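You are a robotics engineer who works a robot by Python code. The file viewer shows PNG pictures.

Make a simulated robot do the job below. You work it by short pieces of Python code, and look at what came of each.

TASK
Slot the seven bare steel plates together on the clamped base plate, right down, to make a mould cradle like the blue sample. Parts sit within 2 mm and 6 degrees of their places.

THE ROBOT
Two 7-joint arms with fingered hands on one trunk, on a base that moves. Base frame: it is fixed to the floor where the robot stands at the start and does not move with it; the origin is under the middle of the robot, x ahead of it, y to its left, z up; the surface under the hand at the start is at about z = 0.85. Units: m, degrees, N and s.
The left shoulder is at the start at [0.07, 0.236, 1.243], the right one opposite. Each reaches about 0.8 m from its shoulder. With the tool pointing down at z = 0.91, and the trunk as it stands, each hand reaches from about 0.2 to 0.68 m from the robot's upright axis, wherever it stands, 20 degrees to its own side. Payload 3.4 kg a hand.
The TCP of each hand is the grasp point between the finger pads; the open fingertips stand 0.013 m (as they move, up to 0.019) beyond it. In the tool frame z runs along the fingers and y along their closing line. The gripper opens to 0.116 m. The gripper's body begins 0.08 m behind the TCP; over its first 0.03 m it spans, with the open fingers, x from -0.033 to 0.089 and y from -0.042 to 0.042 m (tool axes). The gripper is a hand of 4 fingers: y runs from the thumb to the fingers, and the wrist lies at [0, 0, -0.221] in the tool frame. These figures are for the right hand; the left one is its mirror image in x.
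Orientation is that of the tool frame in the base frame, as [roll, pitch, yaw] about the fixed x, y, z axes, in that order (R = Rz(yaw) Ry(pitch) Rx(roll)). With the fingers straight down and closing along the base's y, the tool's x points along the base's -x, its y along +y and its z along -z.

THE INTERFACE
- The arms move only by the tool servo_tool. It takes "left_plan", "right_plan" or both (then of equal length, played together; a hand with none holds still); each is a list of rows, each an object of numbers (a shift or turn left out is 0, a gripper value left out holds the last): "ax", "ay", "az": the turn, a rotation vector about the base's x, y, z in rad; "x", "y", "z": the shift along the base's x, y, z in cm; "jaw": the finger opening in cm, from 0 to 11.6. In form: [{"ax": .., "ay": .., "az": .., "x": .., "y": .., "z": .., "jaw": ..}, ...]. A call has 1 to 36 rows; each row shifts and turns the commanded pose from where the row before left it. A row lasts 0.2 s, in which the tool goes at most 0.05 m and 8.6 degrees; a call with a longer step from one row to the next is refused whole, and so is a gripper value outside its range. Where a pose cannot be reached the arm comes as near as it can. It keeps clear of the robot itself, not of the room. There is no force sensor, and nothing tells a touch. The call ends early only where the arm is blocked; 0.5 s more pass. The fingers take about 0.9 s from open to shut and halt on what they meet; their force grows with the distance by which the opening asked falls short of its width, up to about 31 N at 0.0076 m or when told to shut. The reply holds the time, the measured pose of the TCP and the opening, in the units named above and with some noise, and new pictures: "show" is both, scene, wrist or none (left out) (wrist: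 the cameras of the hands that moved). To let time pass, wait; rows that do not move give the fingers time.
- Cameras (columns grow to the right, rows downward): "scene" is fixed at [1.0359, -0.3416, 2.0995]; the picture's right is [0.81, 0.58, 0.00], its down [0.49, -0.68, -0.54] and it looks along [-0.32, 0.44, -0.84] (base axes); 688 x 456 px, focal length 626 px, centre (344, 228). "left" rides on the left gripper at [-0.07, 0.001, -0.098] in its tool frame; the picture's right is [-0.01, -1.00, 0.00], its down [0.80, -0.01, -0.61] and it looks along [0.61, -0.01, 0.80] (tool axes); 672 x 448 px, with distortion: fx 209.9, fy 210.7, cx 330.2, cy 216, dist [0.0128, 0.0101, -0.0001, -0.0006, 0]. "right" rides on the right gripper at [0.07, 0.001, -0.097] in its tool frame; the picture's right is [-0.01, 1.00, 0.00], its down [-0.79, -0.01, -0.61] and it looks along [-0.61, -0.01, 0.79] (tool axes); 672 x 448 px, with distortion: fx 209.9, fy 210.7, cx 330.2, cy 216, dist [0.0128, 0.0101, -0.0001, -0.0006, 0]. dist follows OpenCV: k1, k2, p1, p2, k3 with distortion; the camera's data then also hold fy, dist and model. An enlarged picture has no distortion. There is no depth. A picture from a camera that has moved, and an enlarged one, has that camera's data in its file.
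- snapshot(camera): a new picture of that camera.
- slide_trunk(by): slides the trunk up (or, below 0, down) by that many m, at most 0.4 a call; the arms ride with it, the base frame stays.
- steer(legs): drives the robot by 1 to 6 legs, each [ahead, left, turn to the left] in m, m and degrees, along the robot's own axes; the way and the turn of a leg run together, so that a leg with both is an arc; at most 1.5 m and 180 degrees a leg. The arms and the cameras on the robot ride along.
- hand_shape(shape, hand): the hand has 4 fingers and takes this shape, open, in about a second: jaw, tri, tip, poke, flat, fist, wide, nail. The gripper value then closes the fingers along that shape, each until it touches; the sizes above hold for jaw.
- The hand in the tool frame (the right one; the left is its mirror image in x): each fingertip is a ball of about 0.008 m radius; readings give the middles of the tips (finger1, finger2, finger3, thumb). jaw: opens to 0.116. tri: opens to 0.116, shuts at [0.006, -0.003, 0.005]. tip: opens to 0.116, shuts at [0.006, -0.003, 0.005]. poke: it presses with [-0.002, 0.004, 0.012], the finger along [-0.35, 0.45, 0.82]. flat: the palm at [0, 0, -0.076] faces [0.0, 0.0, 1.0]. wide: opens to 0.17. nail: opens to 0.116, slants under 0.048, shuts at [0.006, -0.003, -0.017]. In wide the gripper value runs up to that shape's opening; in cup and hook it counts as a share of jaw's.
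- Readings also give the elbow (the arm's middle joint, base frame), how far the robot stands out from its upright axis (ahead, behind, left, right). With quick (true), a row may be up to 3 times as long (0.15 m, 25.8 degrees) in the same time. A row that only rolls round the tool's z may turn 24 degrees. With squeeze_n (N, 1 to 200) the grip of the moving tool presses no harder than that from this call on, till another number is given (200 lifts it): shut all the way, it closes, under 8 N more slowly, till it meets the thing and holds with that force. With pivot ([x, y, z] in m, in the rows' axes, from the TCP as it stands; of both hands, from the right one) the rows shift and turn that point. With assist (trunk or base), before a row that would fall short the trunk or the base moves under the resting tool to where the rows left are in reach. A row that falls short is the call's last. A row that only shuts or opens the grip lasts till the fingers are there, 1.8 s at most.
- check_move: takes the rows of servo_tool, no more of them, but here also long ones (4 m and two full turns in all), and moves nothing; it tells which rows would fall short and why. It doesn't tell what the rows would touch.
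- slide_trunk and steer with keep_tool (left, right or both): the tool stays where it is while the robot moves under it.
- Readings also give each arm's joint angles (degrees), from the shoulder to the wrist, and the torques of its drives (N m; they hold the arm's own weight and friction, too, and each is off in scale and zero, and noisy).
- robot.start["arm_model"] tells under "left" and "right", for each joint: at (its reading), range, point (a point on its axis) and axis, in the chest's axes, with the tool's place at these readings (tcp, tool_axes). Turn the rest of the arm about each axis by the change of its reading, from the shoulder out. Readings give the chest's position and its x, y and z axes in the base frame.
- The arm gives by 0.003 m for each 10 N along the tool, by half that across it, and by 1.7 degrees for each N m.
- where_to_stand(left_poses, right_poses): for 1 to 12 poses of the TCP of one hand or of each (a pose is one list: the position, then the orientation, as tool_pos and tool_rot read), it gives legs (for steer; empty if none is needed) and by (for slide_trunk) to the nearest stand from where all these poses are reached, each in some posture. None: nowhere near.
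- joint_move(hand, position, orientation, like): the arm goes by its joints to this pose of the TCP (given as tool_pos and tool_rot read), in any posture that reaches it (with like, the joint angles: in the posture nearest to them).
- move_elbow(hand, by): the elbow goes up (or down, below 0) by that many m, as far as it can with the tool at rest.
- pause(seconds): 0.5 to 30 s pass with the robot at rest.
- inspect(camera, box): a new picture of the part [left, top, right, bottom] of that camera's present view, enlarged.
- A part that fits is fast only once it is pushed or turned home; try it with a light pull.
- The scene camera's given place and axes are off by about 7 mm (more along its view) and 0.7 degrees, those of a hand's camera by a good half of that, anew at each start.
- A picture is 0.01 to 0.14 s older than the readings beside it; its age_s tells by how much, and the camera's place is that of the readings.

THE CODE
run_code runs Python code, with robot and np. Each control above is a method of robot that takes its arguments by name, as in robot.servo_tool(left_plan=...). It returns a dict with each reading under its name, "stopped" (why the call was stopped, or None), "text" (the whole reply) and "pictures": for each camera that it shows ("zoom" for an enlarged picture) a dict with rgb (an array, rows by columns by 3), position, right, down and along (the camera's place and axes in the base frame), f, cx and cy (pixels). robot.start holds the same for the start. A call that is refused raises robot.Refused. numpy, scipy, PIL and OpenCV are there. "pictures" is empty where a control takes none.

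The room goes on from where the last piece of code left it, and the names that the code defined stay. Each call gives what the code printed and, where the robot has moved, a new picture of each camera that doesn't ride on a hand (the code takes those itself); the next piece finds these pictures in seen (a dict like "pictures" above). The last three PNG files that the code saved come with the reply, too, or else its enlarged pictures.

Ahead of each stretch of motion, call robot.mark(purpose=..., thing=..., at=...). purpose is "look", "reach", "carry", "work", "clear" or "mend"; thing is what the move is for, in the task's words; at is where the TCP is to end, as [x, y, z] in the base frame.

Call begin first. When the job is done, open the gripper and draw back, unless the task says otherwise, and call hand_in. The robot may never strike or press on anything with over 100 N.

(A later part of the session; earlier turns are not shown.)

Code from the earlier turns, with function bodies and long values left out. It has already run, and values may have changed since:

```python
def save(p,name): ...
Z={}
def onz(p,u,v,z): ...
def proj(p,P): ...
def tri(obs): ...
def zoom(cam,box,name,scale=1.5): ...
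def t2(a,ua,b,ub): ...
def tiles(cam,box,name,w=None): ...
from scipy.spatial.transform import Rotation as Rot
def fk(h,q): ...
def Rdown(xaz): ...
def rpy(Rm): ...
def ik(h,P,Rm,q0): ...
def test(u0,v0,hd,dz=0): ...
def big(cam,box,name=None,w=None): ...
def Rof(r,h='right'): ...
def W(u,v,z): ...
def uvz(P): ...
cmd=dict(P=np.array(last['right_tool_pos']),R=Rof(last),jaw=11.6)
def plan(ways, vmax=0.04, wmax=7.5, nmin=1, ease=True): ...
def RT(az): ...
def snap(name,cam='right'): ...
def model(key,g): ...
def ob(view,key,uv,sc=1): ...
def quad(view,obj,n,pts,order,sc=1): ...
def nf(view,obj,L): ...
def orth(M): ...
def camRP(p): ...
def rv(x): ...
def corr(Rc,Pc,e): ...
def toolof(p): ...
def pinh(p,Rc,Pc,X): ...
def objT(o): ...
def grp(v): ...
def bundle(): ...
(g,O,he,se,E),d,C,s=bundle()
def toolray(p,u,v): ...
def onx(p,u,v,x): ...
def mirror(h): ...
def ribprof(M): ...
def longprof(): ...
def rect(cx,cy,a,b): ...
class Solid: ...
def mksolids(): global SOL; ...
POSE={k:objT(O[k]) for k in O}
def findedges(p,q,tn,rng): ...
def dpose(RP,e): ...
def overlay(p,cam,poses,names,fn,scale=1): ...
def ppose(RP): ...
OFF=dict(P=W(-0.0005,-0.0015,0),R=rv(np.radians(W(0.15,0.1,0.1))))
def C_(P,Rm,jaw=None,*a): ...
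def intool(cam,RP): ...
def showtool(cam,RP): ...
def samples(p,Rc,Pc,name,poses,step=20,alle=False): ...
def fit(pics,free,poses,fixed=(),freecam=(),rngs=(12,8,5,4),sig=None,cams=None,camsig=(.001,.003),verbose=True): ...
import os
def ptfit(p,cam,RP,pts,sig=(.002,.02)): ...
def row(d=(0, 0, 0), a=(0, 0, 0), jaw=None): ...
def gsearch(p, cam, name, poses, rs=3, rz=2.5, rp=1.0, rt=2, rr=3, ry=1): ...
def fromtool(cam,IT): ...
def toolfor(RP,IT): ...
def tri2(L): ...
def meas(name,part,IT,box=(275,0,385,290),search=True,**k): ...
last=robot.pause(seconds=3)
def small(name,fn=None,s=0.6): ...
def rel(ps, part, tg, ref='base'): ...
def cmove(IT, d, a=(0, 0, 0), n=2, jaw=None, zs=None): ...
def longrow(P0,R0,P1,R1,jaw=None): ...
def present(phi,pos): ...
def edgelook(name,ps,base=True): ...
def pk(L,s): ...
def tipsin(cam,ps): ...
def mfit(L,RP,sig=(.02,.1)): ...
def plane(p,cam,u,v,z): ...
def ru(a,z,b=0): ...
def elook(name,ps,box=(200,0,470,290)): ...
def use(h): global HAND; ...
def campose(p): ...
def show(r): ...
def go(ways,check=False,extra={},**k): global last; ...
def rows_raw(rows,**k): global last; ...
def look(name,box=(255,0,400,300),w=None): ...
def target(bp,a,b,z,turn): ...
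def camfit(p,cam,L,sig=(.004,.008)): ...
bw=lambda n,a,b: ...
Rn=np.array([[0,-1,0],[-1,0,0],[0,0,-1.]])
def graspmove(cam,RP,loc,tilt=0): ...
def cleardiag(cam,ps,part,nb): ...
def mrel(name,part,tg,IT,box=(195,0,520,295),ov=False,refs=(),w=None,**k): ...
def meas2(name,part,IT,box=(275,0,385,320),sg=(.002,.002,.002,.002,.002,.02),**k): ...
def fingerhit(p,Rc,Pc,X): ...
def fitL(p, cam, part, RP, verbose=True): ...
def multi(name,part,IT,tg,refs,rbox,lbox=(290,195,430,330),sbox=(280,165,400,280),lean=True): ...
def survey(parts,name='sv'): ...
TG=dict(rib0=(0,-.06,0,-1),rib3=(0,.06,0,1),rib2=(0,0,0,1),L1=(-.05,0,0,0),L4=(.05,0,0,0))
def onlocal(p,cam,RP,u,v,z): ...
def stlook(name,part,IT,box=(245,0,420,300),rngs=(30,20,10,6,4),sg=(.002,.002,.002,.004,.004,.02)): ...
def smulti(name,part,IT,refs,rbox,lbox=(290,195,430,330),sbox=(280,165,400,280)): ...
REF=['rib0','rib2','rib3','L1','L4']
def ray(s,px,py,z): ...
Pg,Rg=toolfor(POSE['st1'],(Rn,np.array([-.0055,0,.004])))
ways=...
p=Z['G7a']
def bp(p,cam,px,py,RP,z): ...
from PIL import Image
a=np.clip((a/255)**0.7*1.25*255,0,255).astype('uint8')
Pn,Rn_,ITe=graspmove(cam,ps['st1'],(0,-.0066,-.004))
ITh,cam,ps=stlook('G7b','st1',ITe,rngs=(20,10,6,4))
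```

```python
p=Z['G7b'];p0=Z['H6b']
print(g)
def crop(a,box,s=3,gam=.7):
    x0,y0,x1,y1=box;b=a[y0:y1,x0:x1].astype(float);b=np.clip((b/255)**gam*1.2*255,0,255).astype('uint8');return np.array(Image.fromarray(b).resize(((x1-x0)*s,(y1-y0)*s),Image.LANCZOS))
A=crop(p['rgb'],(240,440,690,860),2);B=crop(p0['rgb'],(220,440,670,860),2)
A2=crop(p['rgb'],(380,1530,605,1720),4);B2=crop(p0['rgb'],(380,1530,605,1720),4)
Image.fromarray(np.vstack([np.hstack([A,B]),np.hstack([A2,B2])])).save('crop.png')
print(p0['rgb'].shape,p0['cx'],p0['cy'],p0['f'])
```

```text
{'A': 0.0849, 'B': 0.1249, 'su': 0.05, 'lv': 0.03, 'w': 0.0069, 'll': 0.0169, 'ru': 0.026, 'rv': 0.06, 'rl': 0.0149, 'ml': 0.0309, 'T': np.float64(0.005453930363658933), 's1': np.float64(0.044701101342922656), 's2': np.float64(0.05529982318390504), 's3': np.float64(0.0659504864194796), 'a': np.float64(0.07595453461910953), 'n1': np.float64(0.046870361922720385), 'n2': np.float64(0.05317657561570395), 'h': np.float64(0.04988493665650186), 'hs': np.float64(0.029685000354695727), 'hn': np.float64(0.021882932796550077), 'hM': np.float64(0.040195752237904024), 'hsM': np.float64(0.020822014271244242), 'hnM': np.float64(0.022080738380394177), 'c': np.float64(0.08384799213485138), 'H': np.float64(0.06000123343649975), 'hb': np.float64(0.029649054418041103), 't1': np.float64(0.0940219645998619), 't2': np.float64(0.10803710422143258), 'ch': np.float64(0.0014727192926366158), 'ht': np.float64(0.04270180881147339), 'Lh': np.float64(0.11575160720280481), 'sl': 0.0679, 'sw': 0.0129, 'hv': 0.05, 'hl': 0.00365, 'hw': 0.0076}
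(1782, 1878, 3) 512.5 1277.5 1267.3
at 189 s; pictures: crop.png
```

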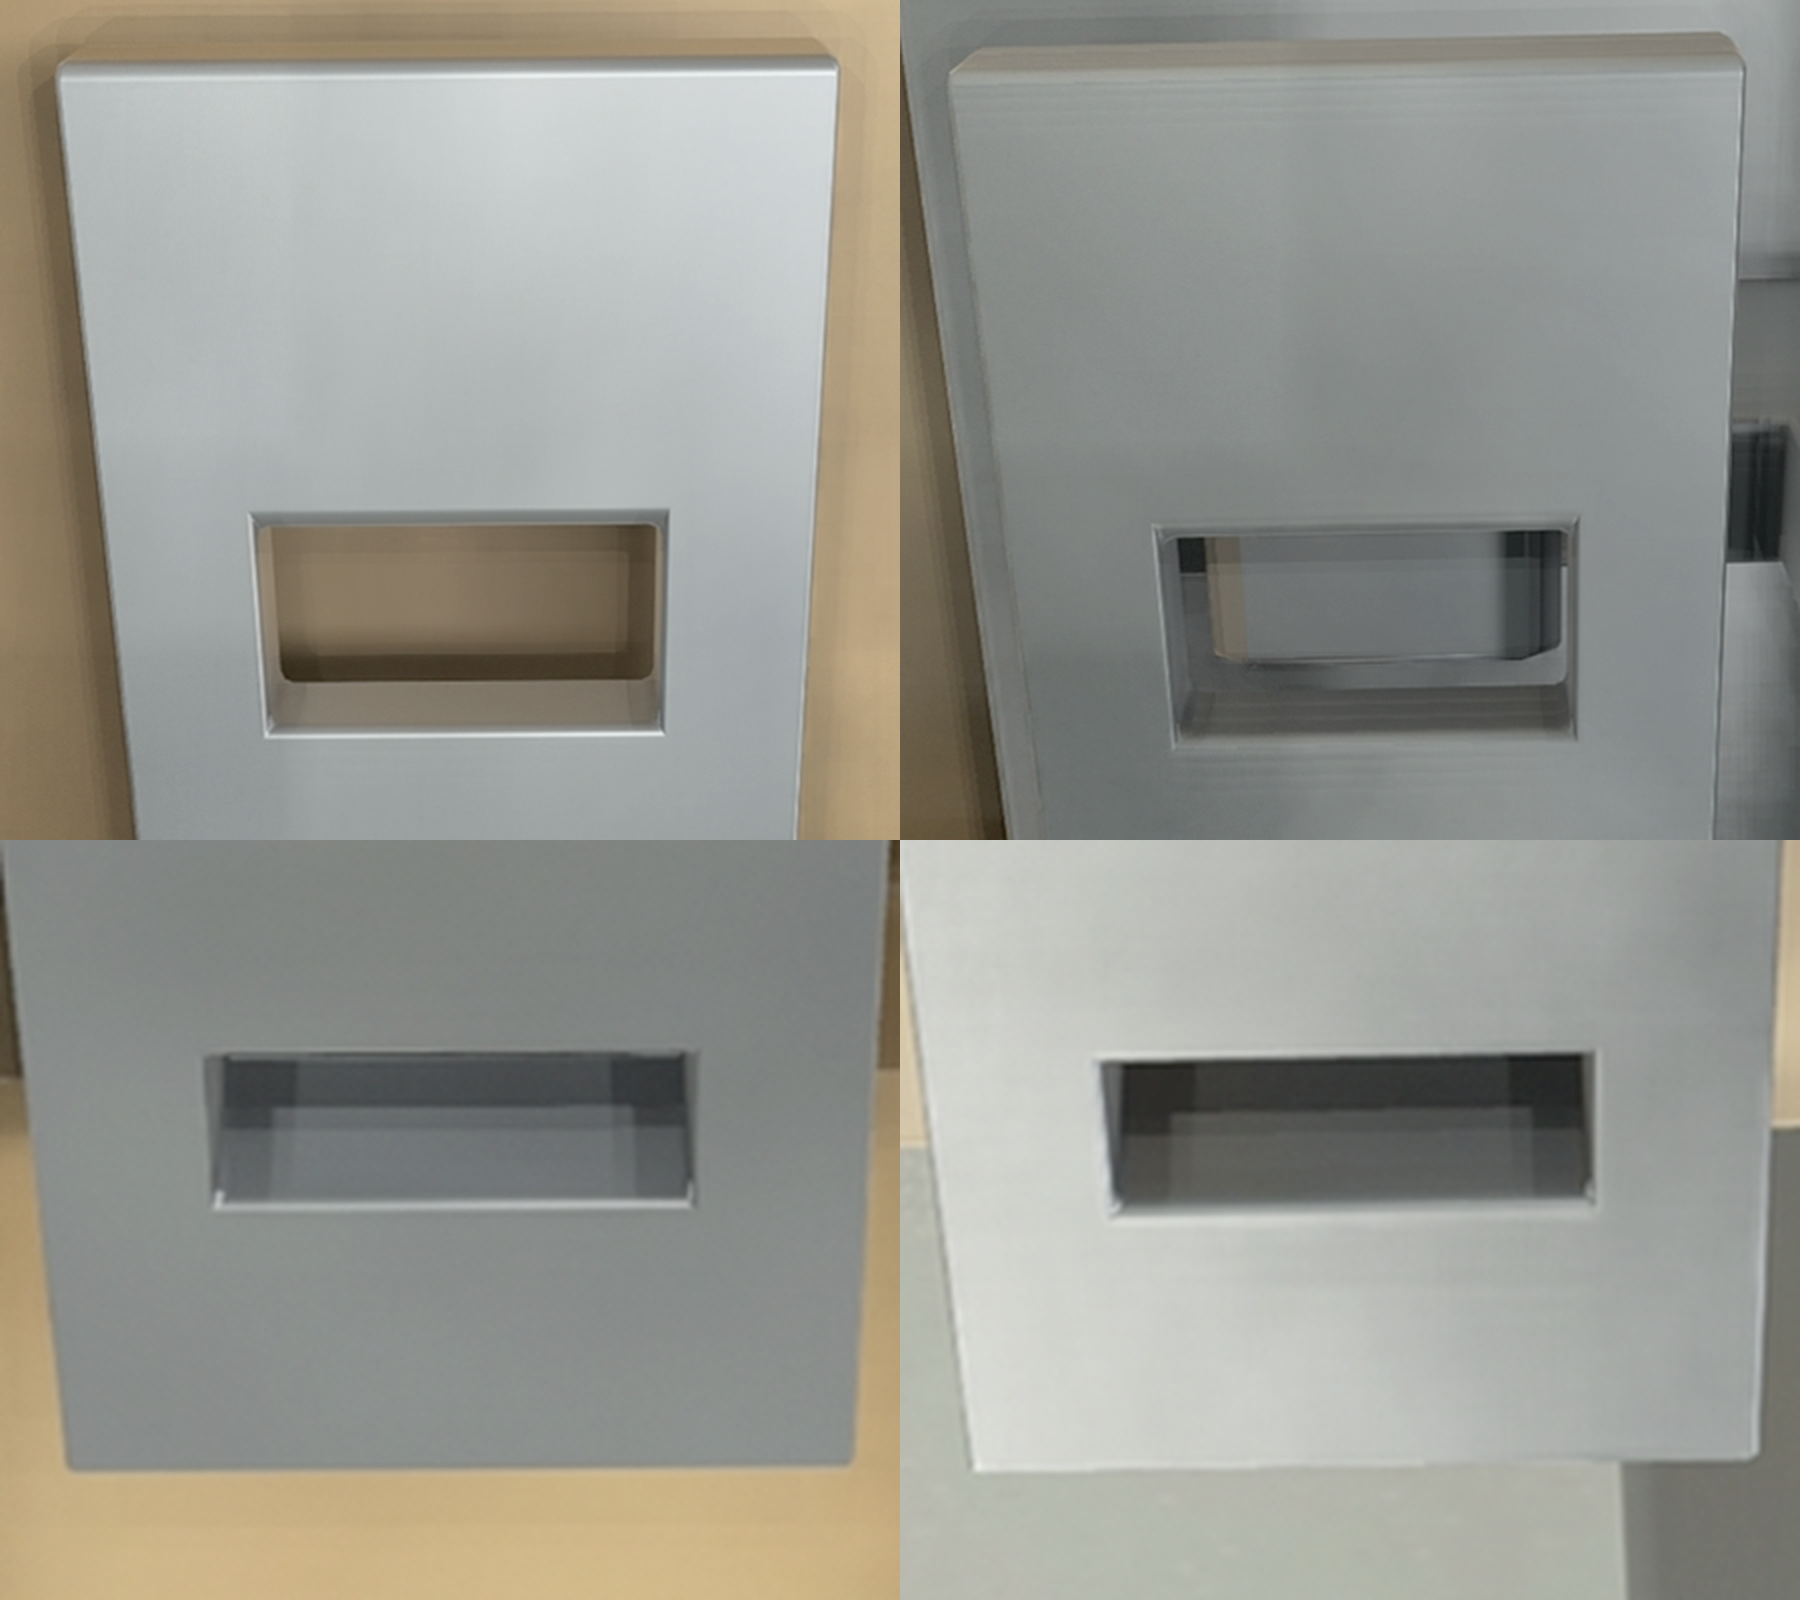

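```python
rows_raw([row(jaw=3.2),row(),row(),dict(jaw=0)])
robot.mark(purpose="carry",thing="second strap plate",at=[float(x) for x in target(POSE['base'],*TG['st1'])[1]])
if 0.022<last['right_gripper_width']<0.0256:
    rows_raw([row((0,0,2)),row((0,0,3)),row((0,0,3))])
IT,cam,ps=stlook('G7c','st1',ITh,rngs=(20,10,6,4))
```

```text
right t 190.7 stopped None uvz [ 0.8311 -0.1613  0.8756] err mm [0.9 1.2 0. ] rot err [-0.04  0.04  0.18] w 0.0227
  q [65.4, 44.5, -71.4, 47.5, -103.6, 78.9, 9.5] tau [16.95, 1.84, 5.57, 1.47, -0.01, 0.06, -0.05]
  tips [[0.0183, 0.0172, 0.0043], [-0.019, 0.0183, 0.0043], [-0.0187, -0.0181, 0.0038], [0.02, -0.0167, 0.0028]]
right t 192.0 stopped None uvz [ 0.8308 -0.1615  0.8844] err mm [0.5 1.  0.8] rot err [-0.04  0.04  0.18] w 0.0227
  q [66.0, 45.3, -71.3, 48.9, -103.6, 79.9, 10.1] tau [17.48, 1.51, 6.15, 1.63, 0.0, 0.13, 0.02]
  tips [[0.0183, 0.0172, 0.0043], [-0.019, 0.0183, 0.0043], [-0.0187, -0.0181, 0.0038], [0.0194, -0.0182, 0.0029]]
 pic 0 st1 n 169 med 0.56 inl 0.94 dT 0.0
  st1 d mm [0.54 0.08 0.58] deg [-0.23 -0.07  0.08] sd [0.02 0.02 0.06] [0.06 0.11 0.02]
in tool: pos mm [-6.01 -0.19 -0.3 ] rot dev deg (tool axes) [ 0.1   0.21 -0.12]
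(array([ 829.38, -155.94,  885.21]), array([-0.34, -0.16,  1.35]))
tip in part [-17.5 -24.3  -4.7]
tip in part [-18.5  13.   -4.5]
tip in part [17.9 12.7 -4.1]
tip in part [ 17.9 -25.4  -3.3]
at 192 s; pictures: scene, ov.png
```

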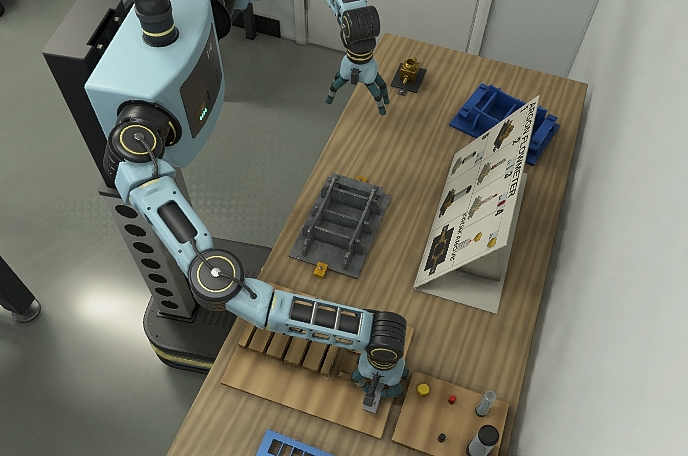

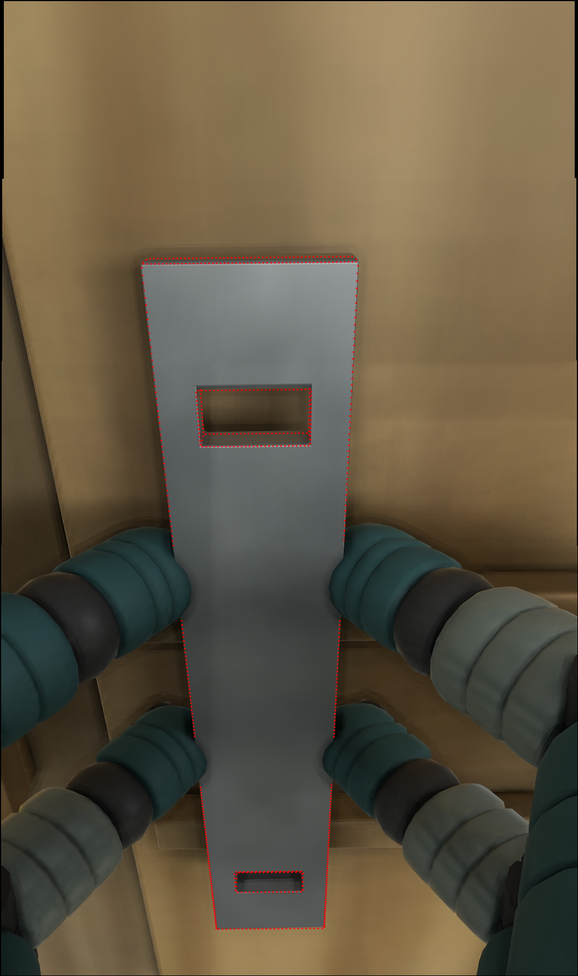

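```python
OFF['P']=W(0.001,-0.0003,0.0008)
T=target(POSE['base'],-.0003,-.1015,.0555,1);Pt,Rt=toolfor(T,IT);print(uvz(Pt),Rot.from_matrix(Rt).as_euler('xyz',degrees=True),Rot.from_matrix(OFF['R']).as_rotvec(degrees=True))
def turned(az): return rv([0,0,np.radians(az-360)])@Rt
ways=[(cmd['P']+np.array([0,0,.02]),cmd['R'],None,.012),C_(W(0.815,-0.15,0.93),turned(277),None,.02),C_(W(0.735,-0.075,0.942),turned(310),None,.023),C_(W(0.655,0.03,0.942),turned(350),None,.023),
      C_(Pt+W(0,-.012,.02),Rt,None,.018),C_(Pt+W(0,-.002,.008),Rt,None,.01),C_(Pt,Rt,None,.007)]
go(ways,wmax=5,check=True)
rows,_,_,_=plan(ways,wmax=5);print(len(rows))
```

```text
[0.628  0.0869 0.912 ] [179.8934   0.2227  15.3028] [-0.3158  0.0162  0.2   ]
25 every row is in reach
25
at 192 s; pictures: scene
```

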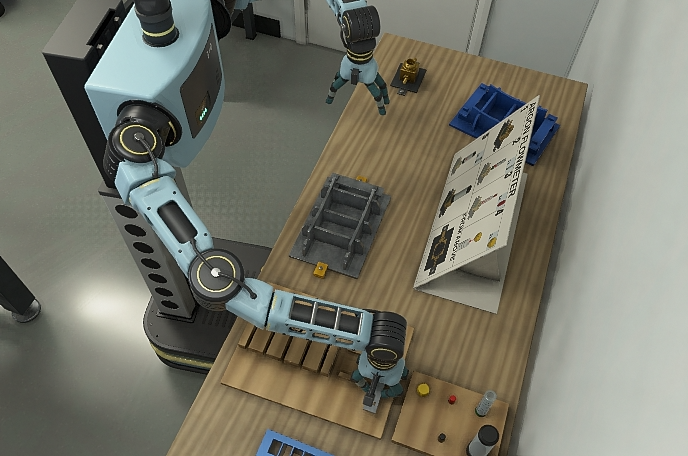

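```python
go(ways,wmax=5)
IT,e,dR=smulti('H7a','st1',IT,REF,(100,0,415,300),sbox=(280,185,400,300))
```

```text
right t 198.1 stopped None uvz [0.6279 0.0872 0.9117] err mm [ 1.  -0.   0.5] rot err [-0.09 -0.02  0.1 ] w 0.0228
  q [63.2, 47.1, -80.3, 113.9, -110.6, 87.8, -14.7] tau [13.82, 0.12, 7.58, 2.16, -0.02, 0.01, 0.03]
  tips [[0.0183, 0.0172, 0.0043], [-0.0194, 0.0167, 0.0042], [-0.0187, -0.0181, 0.0038], [0.0194, -0.0182, 0.0029]]
hand camera alone:
REL st1 pos [-0.35  0.45 18.12] rot [ 0.48 -0.21 -0.21]
in tool: pos mm [-6.09 -0.39 -0.21] rot dev deg (tool axes) [ 0.64  0.33 -0.08]
REL st1 pos [-0.27  0.25 18.24] rot [ 0.74 -0.15 -0.21]
 hole minus tab L1 [ 0.18  0.26 11.12]
 hole minus tab L4 [ 0.   -0.13 11.45]
at 198 s; pictures: scene, ov.png, ov2.png, ov3.png
```

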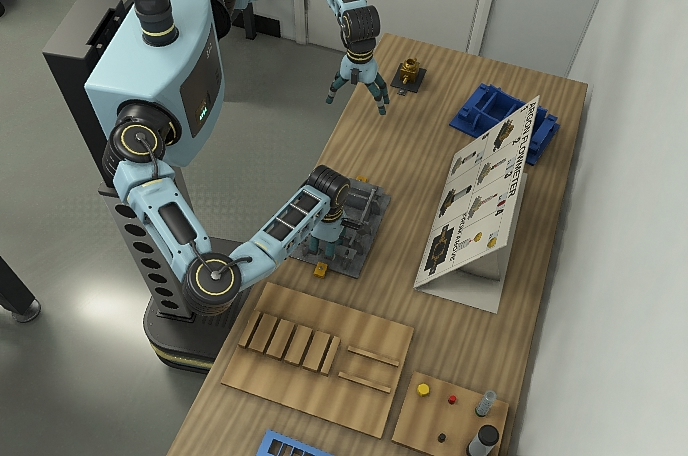

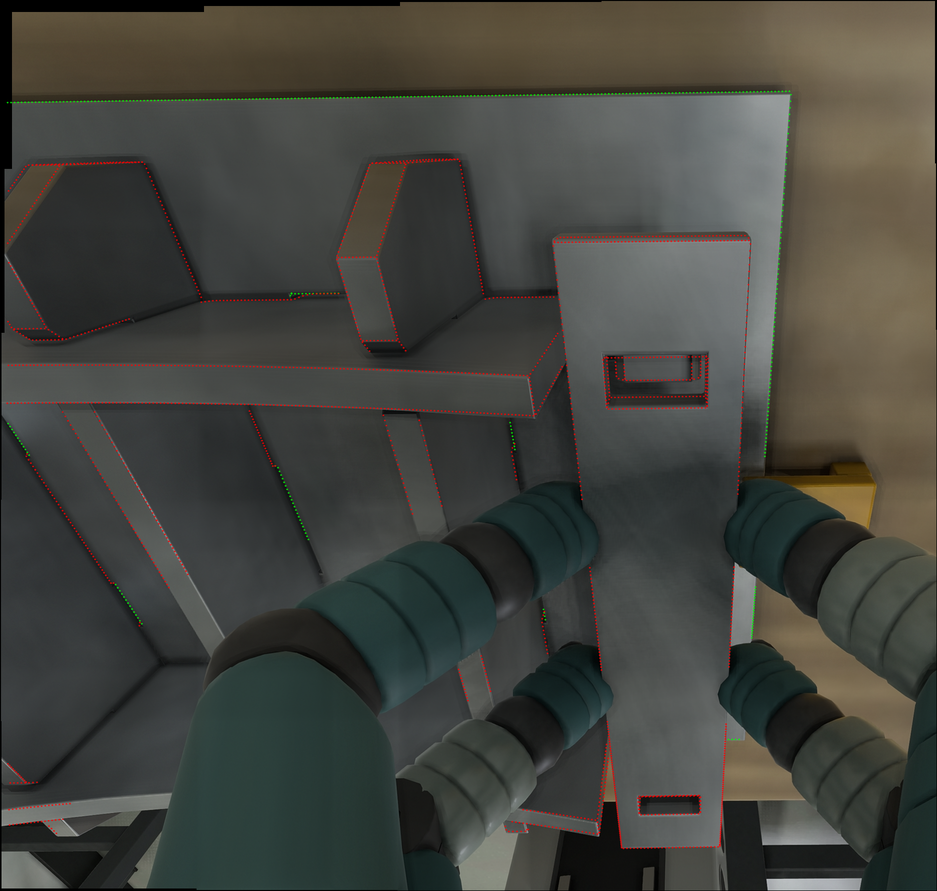

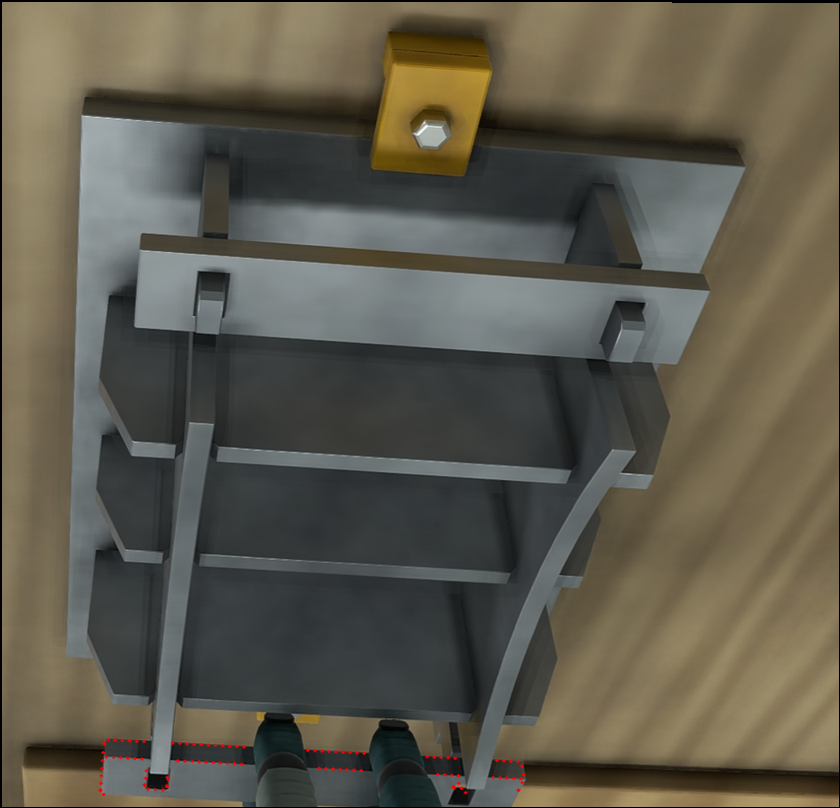

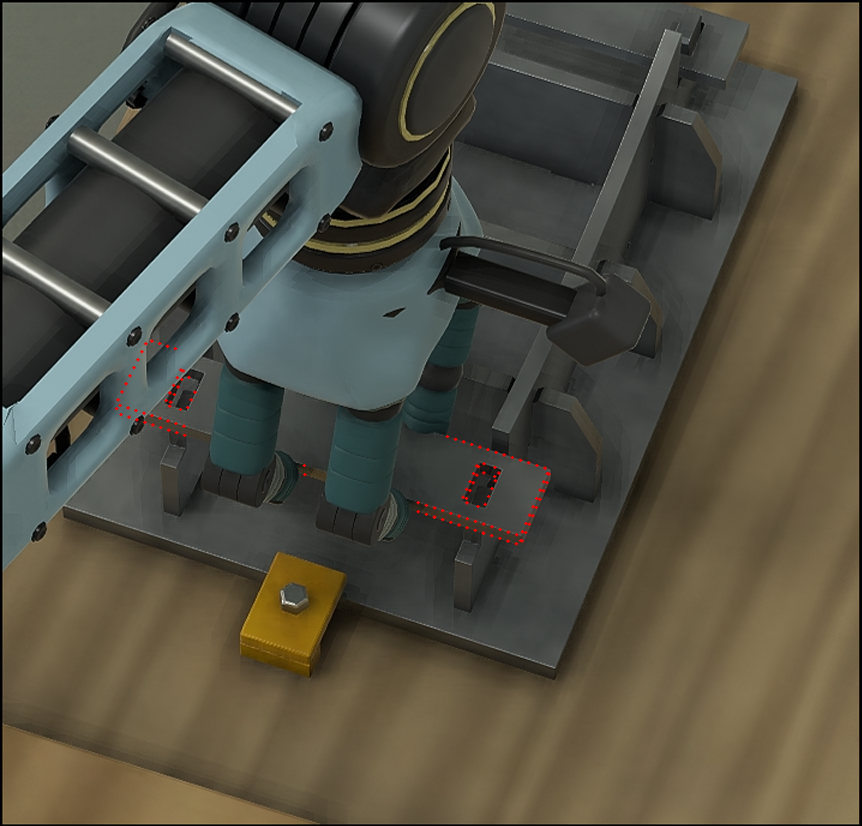

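```python
cmove(IT,(-0.05,-0.05,0),zs=[-2,-2.2])
IT,e,dR=smulti('H7b','st1',IT,REF,(100,0,415,300),sbox=(280,185,400,300))
if np.abs(e[:,0]).max()<0.4 and np.abs(e[:,1]).max()<0.8:
    dz=e[:,2].mean()-1.1
    cmove(IT,(-e[:,0].mean()*.5,-e[:,1].mean()*.5,0),zs=[-dz/3]*3)
    IT,e,dR=smulti('H7c','st1',IT,REF,(100,0,415,300),sbox=(280,185,400,300))
```

```text
right t 198.8 stopped None uvz [0.6279 0.0873 0.9073] err mm [1.  0.2 0.3] rot err [-0.09 -0.02  0.1 ] w 0.0228
  q [62.8, 47.1, -80.6, 113.8, -111.1, 87.4, -14.8] tau [13.48, 0.14, 6.79, 2.06, -0.04, -0.02, -0.02]
  tips [[0.0183, 0.0172, 0.0043], [-0.0194, 0.0167, 0.0042], [-0.0187, -0.0181, 0.0038], [0.0194, -0.0182, 0.0029]]
hand camera alone:
REL st1 pos [-0.87 -0.09 14.1 ] rot [ 0.84 -0.23 -0.2 ]
in tool: pos mm [-6.08 -0.39 -0.26] rot dev deg (tool axes) [ 0.76  0.37 -0.07]
REL st1 pos [-0.75 -0.33 14.38] rot [ 0.87 -0.19 -0.22]
 hole minus tab L1 [-0.3  -0.29  7.25]
 hole minus tab L4 [-0.48 -0.7   7.66]
at 199 s; pictures: scene, ov.png, ov2.png, ov3.png
```

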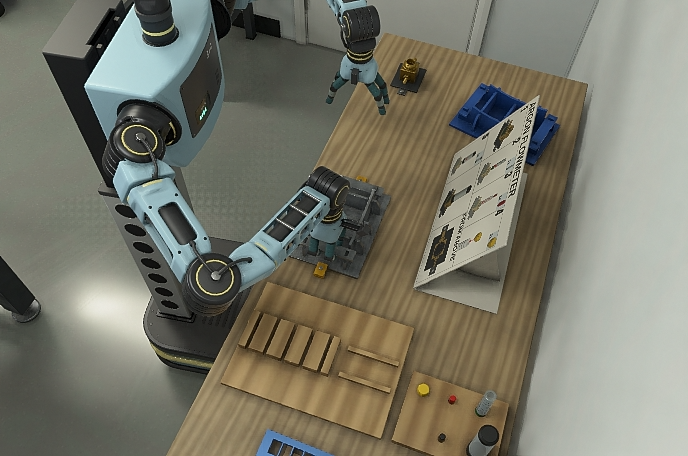

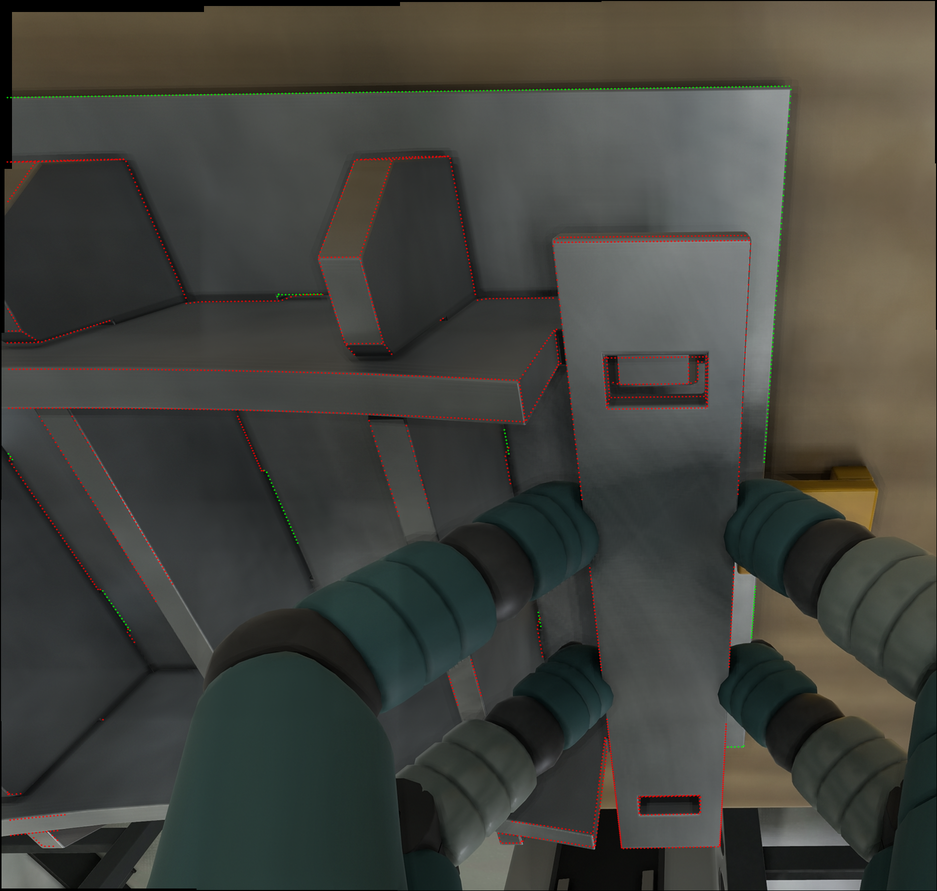

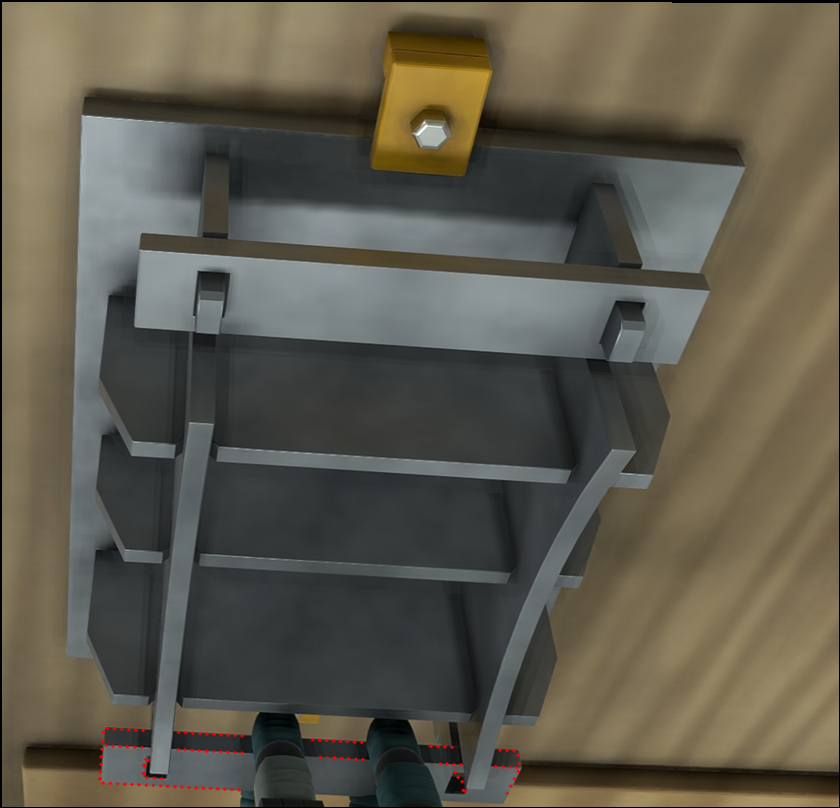

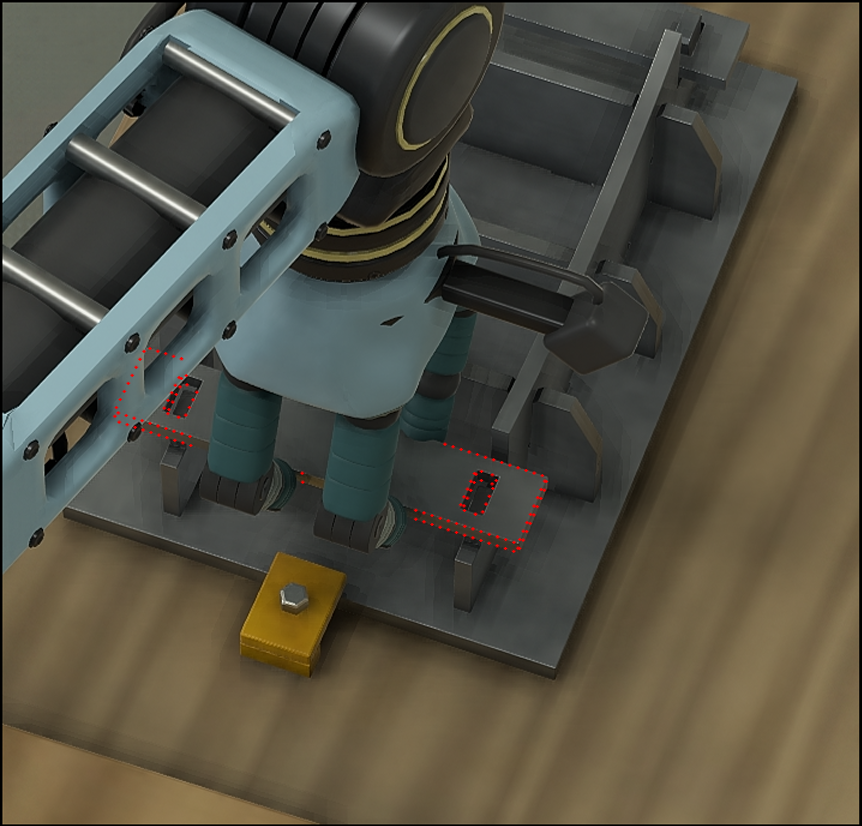

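```python
cmove(IT,(0.5,0.55,0),zs=[-0.6,-1.8,-2,-1.8])
IT,e,dR=smulti('H7c','st1',IT,REF,(100,0,415,300),sbox=(280,185,400,300))
```

```text
right t 199.9 stopped None uvz [0.6273 0.0876 0.9014] err mm [-0.1 -0.   0.6] rot err [-0.09  0.18  0.3 ] w 0.0228
  q [62.3, 46.7, -81.0, 113.1, -111.7, 86.7, -15.0] tau [13.65, -0.07, 6.88, 2.1, -0.06, -0.01, 0.03]
  tips [[0.0183, 0.0172, 0.0043], [-0.0194, 0.0167, 0.0042], [-0.0187, -0.0181, 0.0038], [0.0194, -0.0182, 0.0029]]
hand camera alone:
REL st1 pos [-0.39  0.65  8.03] rot [ 0.96 -0.17 -0.06]
in tool: pos mm [-6.08 -0.39 -0.21] rot dev deg (tool axes) [ 0.78  0.25 -0.16]
REL st1 pos [-0.26  0.36  8.36] rot [ 0.93 -0.11 -0.08]
 hole minus tab L1 [0.3  0.29 1.29]
 hole minus tab L4 [0.09 0.17 1.51]
at 200 s; pictures: scene, ov.png, ov2.png, ov3.png
```

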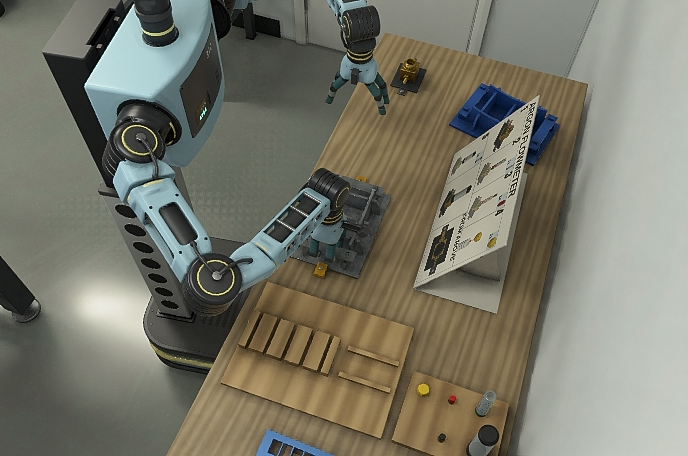

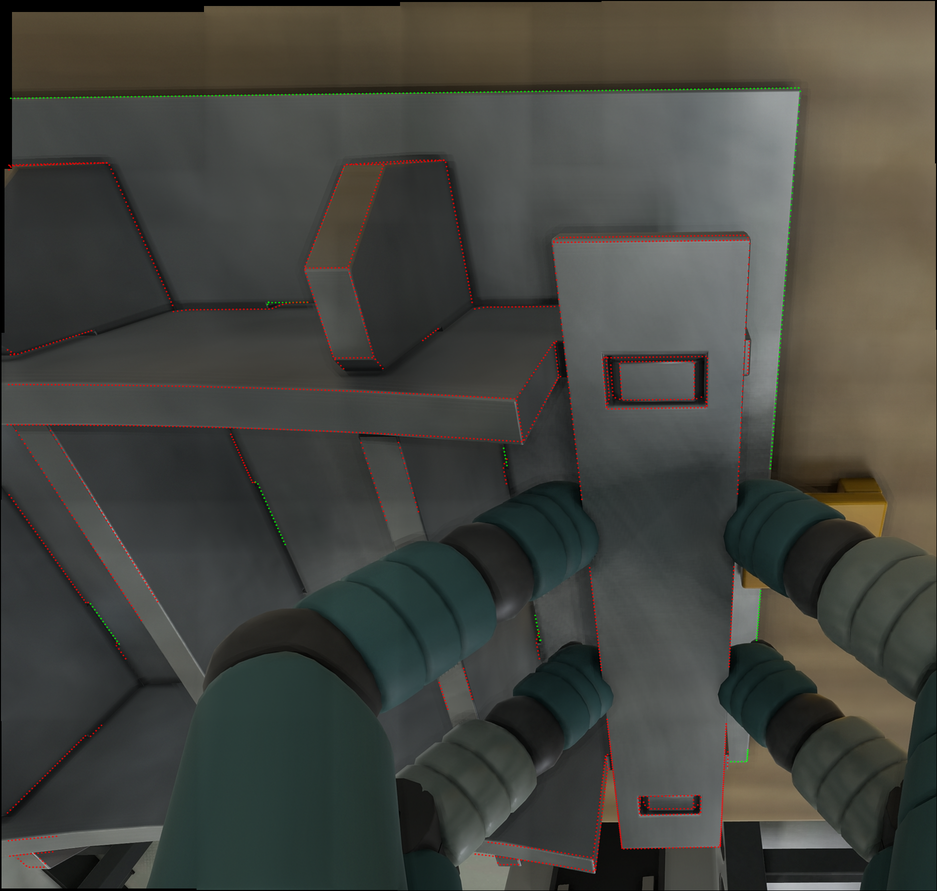

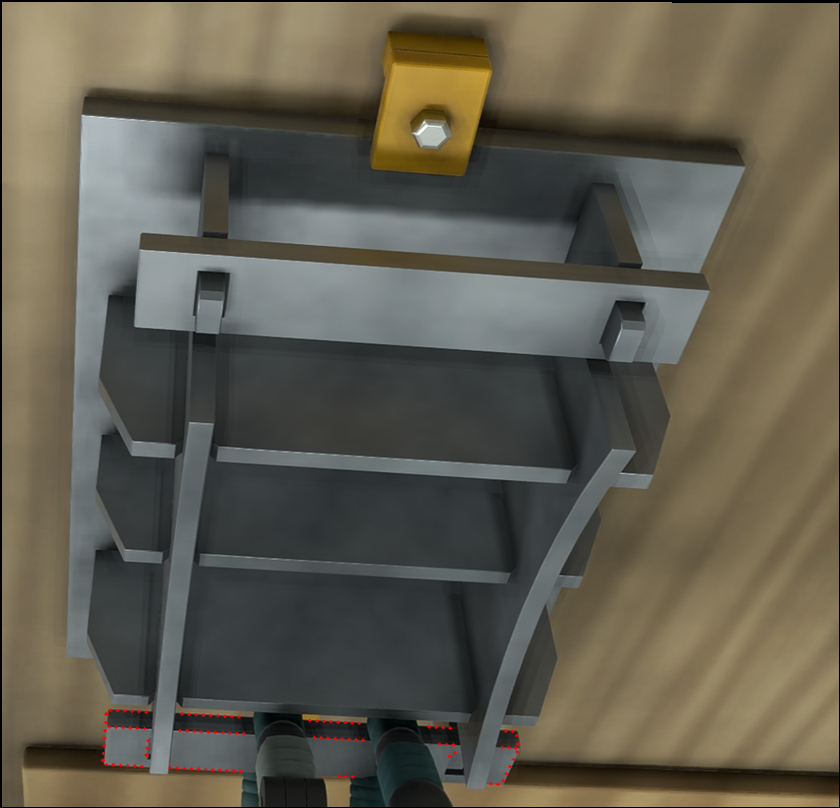

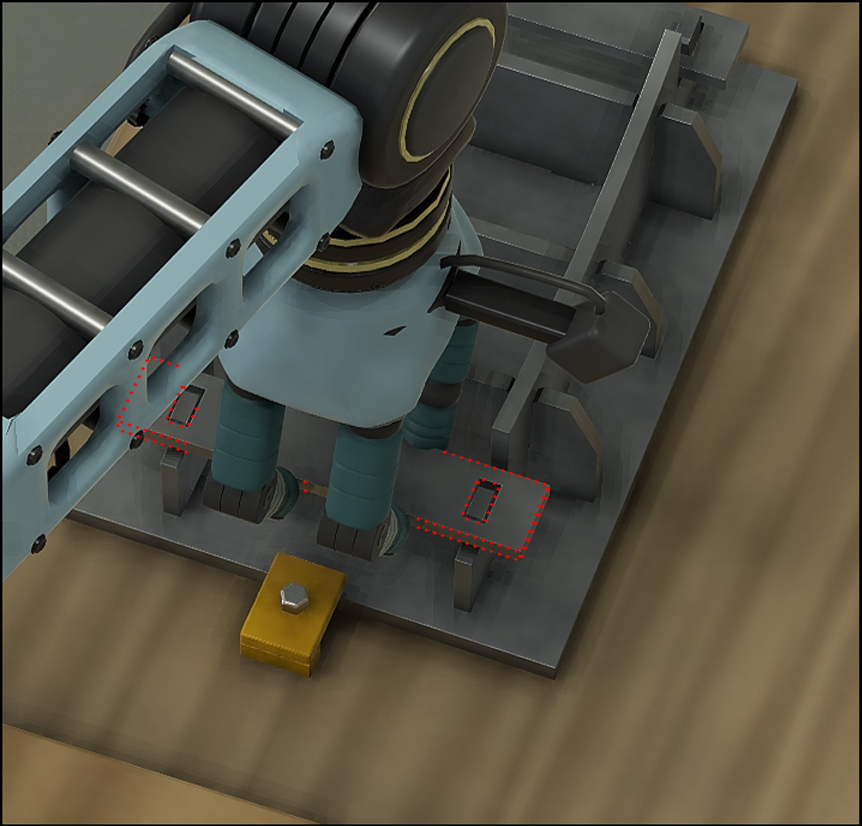

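```python
robot.mark(purpose="clear",thing="second strap plate",at=[float(x) for x in W(0.6277,0.0876,0.937)])
rows_raw([row(jaw=3.0),row(),row(),row((0,0,8)),row((0,0,14)),row((0,0,14),jaw=3.4)])
POSE['st1']=target(POSE['base'],*TG['st1'])
p=look('F1',(100,0,415,330));os.remove('F1.png')
camF=fit([p],[],POSE,fixed=['base']+REF,freecam=[0],rngs=(30,16,8,4),camsig=(.002,.003),verbose=False)[1][0]
psF,cs=fit([p],['st1'],POSE,fixed=['base']+REF,freecam=[0],cams=[camF],rngs=(14,8,6,4),camsig=(.001,.002),verbose=False)
rel(psF,'st1',TG['st1']);overlay(p,cs[0],psF,['st1'],'ov');small('ov',s=.5)
ps=survey(['st1','st0','L1','L4'],'sv7')
```

```text
right t 202.1 stopped None uvz [0.6289 0.0874 0.9377] err mm [ 1.5 -0.3  0.9] rot err [0.01 0.08 0.1 ] w 0.0328
  q [65.3, 47.6, -78.2, 115.8, -107.7, 90.8, -14.1] tau [14.48, -0.32, 7.66, 1.69, 0.08, 0.11, -0.02]
  tips [[0.0197, 0.0255, 0.0042], [-0.019, 0.025, 0.0049], [-0.0191, -0.0254, 0.0047], [0.019, -0.0255, 0.0048]]
REL st1 pos [-0.37  0.68 -0.12] rot [ 0.1  -0.07  0.04]
REL st1 pos [0.06 0.28 0.83] rot [0.5  0.03 0.  ]
REL st0 pos [0.05 0.9  0.75] rot [ 0.06  0.12 -0.06]
REL L1 pos [-0.45  0.34  0.57] rot [ 0.01  0.17 -0.06]
REL L4 pos [-0.18  0.31  0.6 ] rot [-0.02 -0.23  0.02]
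at 202 s; pictures: scene, ov.png, ov2.png, ov3.png
```

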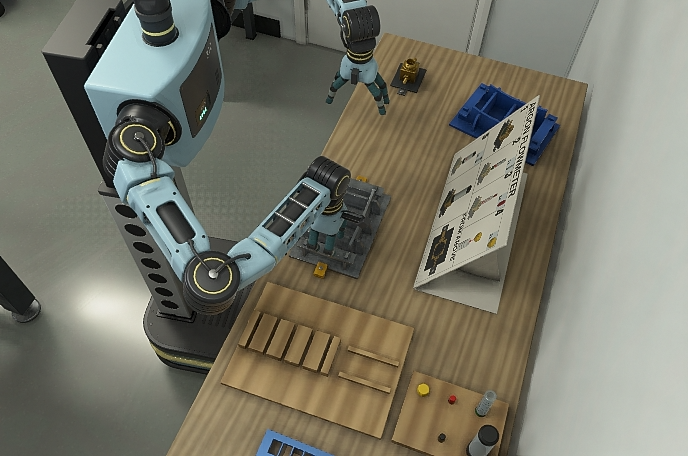

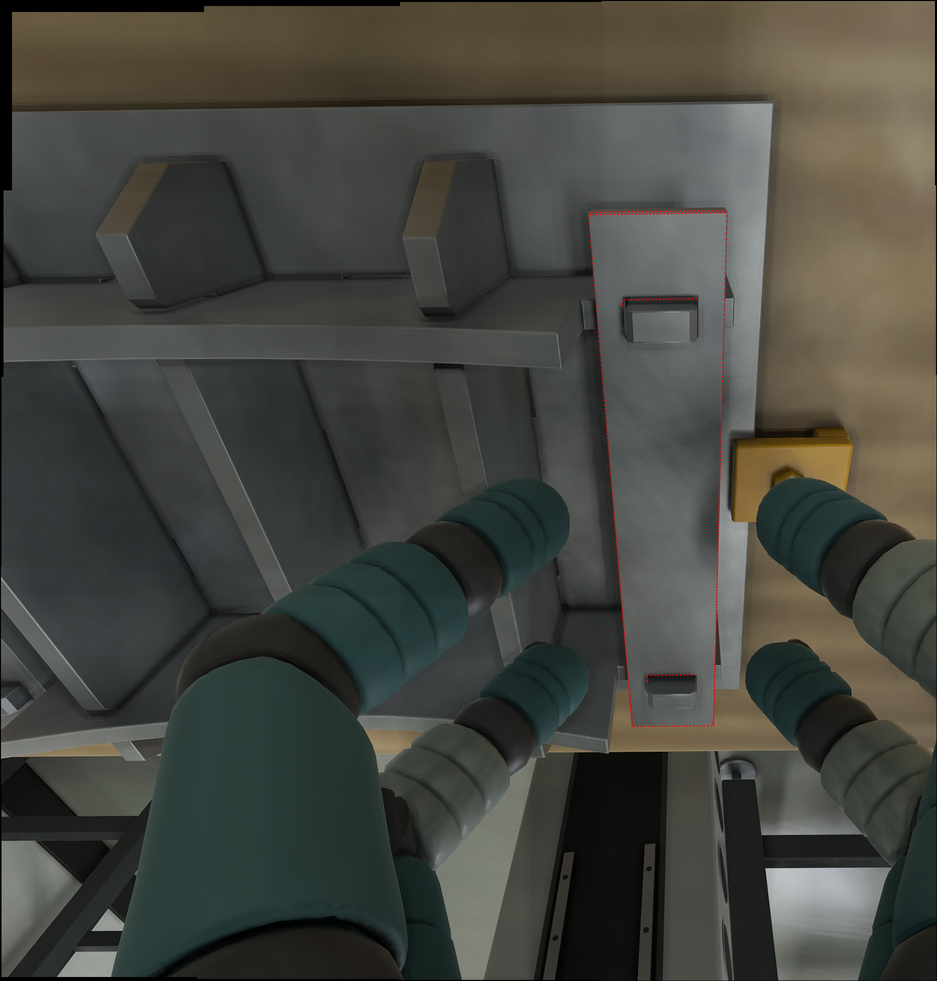

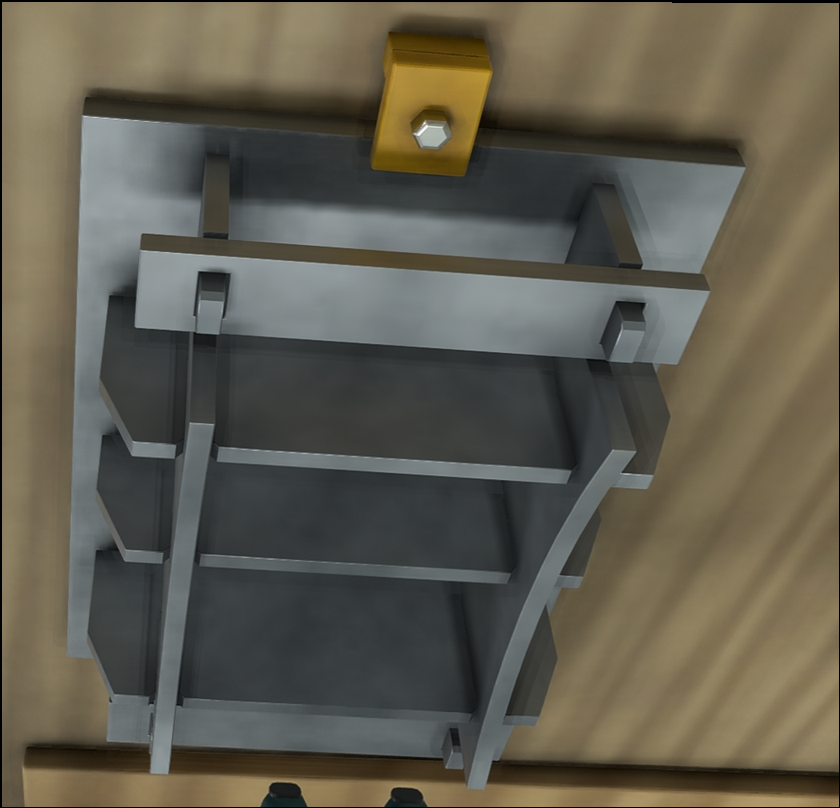

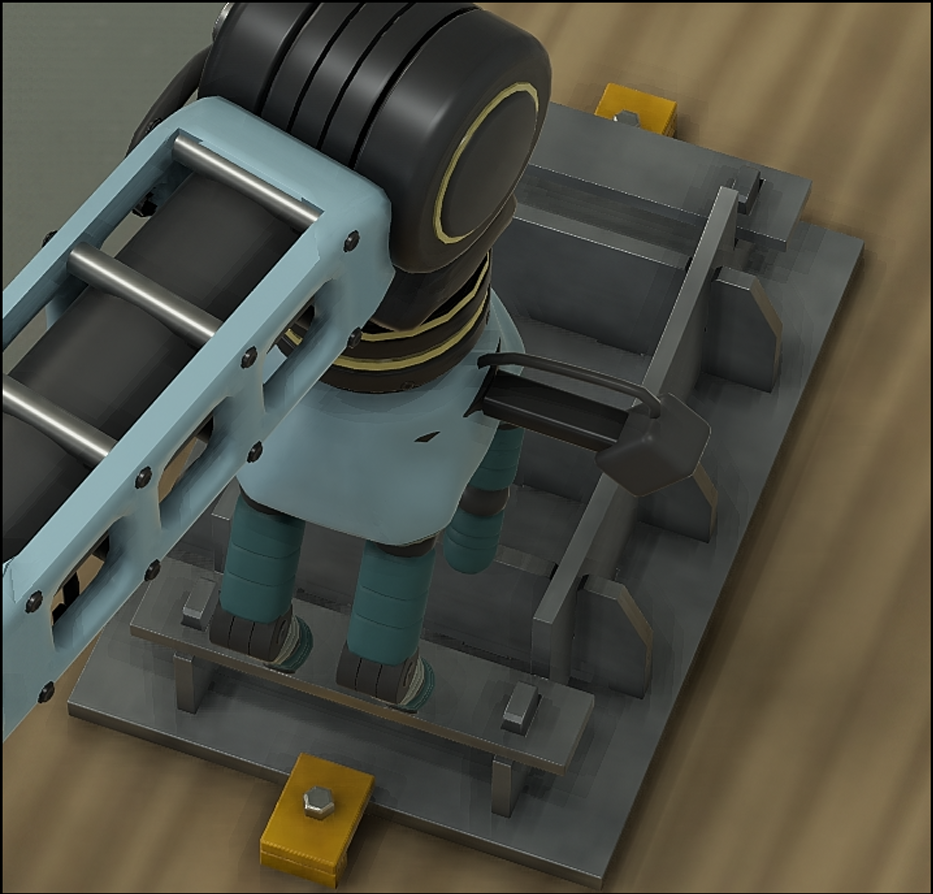

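```python
POSE['st1']=psF['st1']
Pend=W(0.575,-0.045,1.03)
ways=[(cmd['P']+W(0,-.01,.04),cmd['R'],5.0),(Pend,RT(350),11.6)]
go(ways,check=True)
robot.mark(purpose="clear",thing="finished mould cradle",at=[float(x) for x in Pend])
go(ways)
allp=['rib0','rib2','rib3','L1','L4','st0','st1']
ps=survey(allp,'svF')
print(last['left_gripper_width'],last['right_gripper_width'],uvz(np.array(last['left_tool_pos'])))
zoom('scene',[440,70,570,180],'sample',1)
```

```text
6 every row is in reach
right t 203.9 stopped None uvz [ 0.5761 -0.0472  1.03  ] err mm [ 1.1 -2.2  0. ] rot err [ 0.2  -0.03  0.4 ] w 0.1143
  q [68.4, 82.1, -65.9, 137.0, -90.1, 93.8, -16.8] tau [9.1, -0.04, 6.11, 0.23, 0.08, 0.06, 0.04]
  tips [[0.0189, 0.0657, 0.0036], [-0.0195, 0.0659, 0.0041], [-0.0186, -0.0662, 0.0042], [0.0197, -0.0656, 0.0038]]
REL rib0 pos [-0.12  0.31  0.41] rot [ 0.18  0.   -0.2 ]
REL rib2 pos [0.07 0.5  0.07] rot [ 0.51  0.03 -0.2 ]
REL rib3 pos [0.   0.29 0.43] rot [-0.02  0.06 -0.19]
REL L1 pos [-0.21  0.49  0.67] rot [0.05 0.02 0.04]
REL L4 pos [-0.12  0.13  0.45] rot [-0.05 -0.16  0.01]
REL st0 pos [0.09 0.77 0.63] rot [0.08 0.09 0.01]
REL st1 pos [0.04 0.28 0.82] rot [0.48 0.03 0.03]
0.1155 0.1143 [0.5695 0.4416 1.0199]
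at 204 s; pictures: scene, ov2.png, ov3.png, sample.png
```

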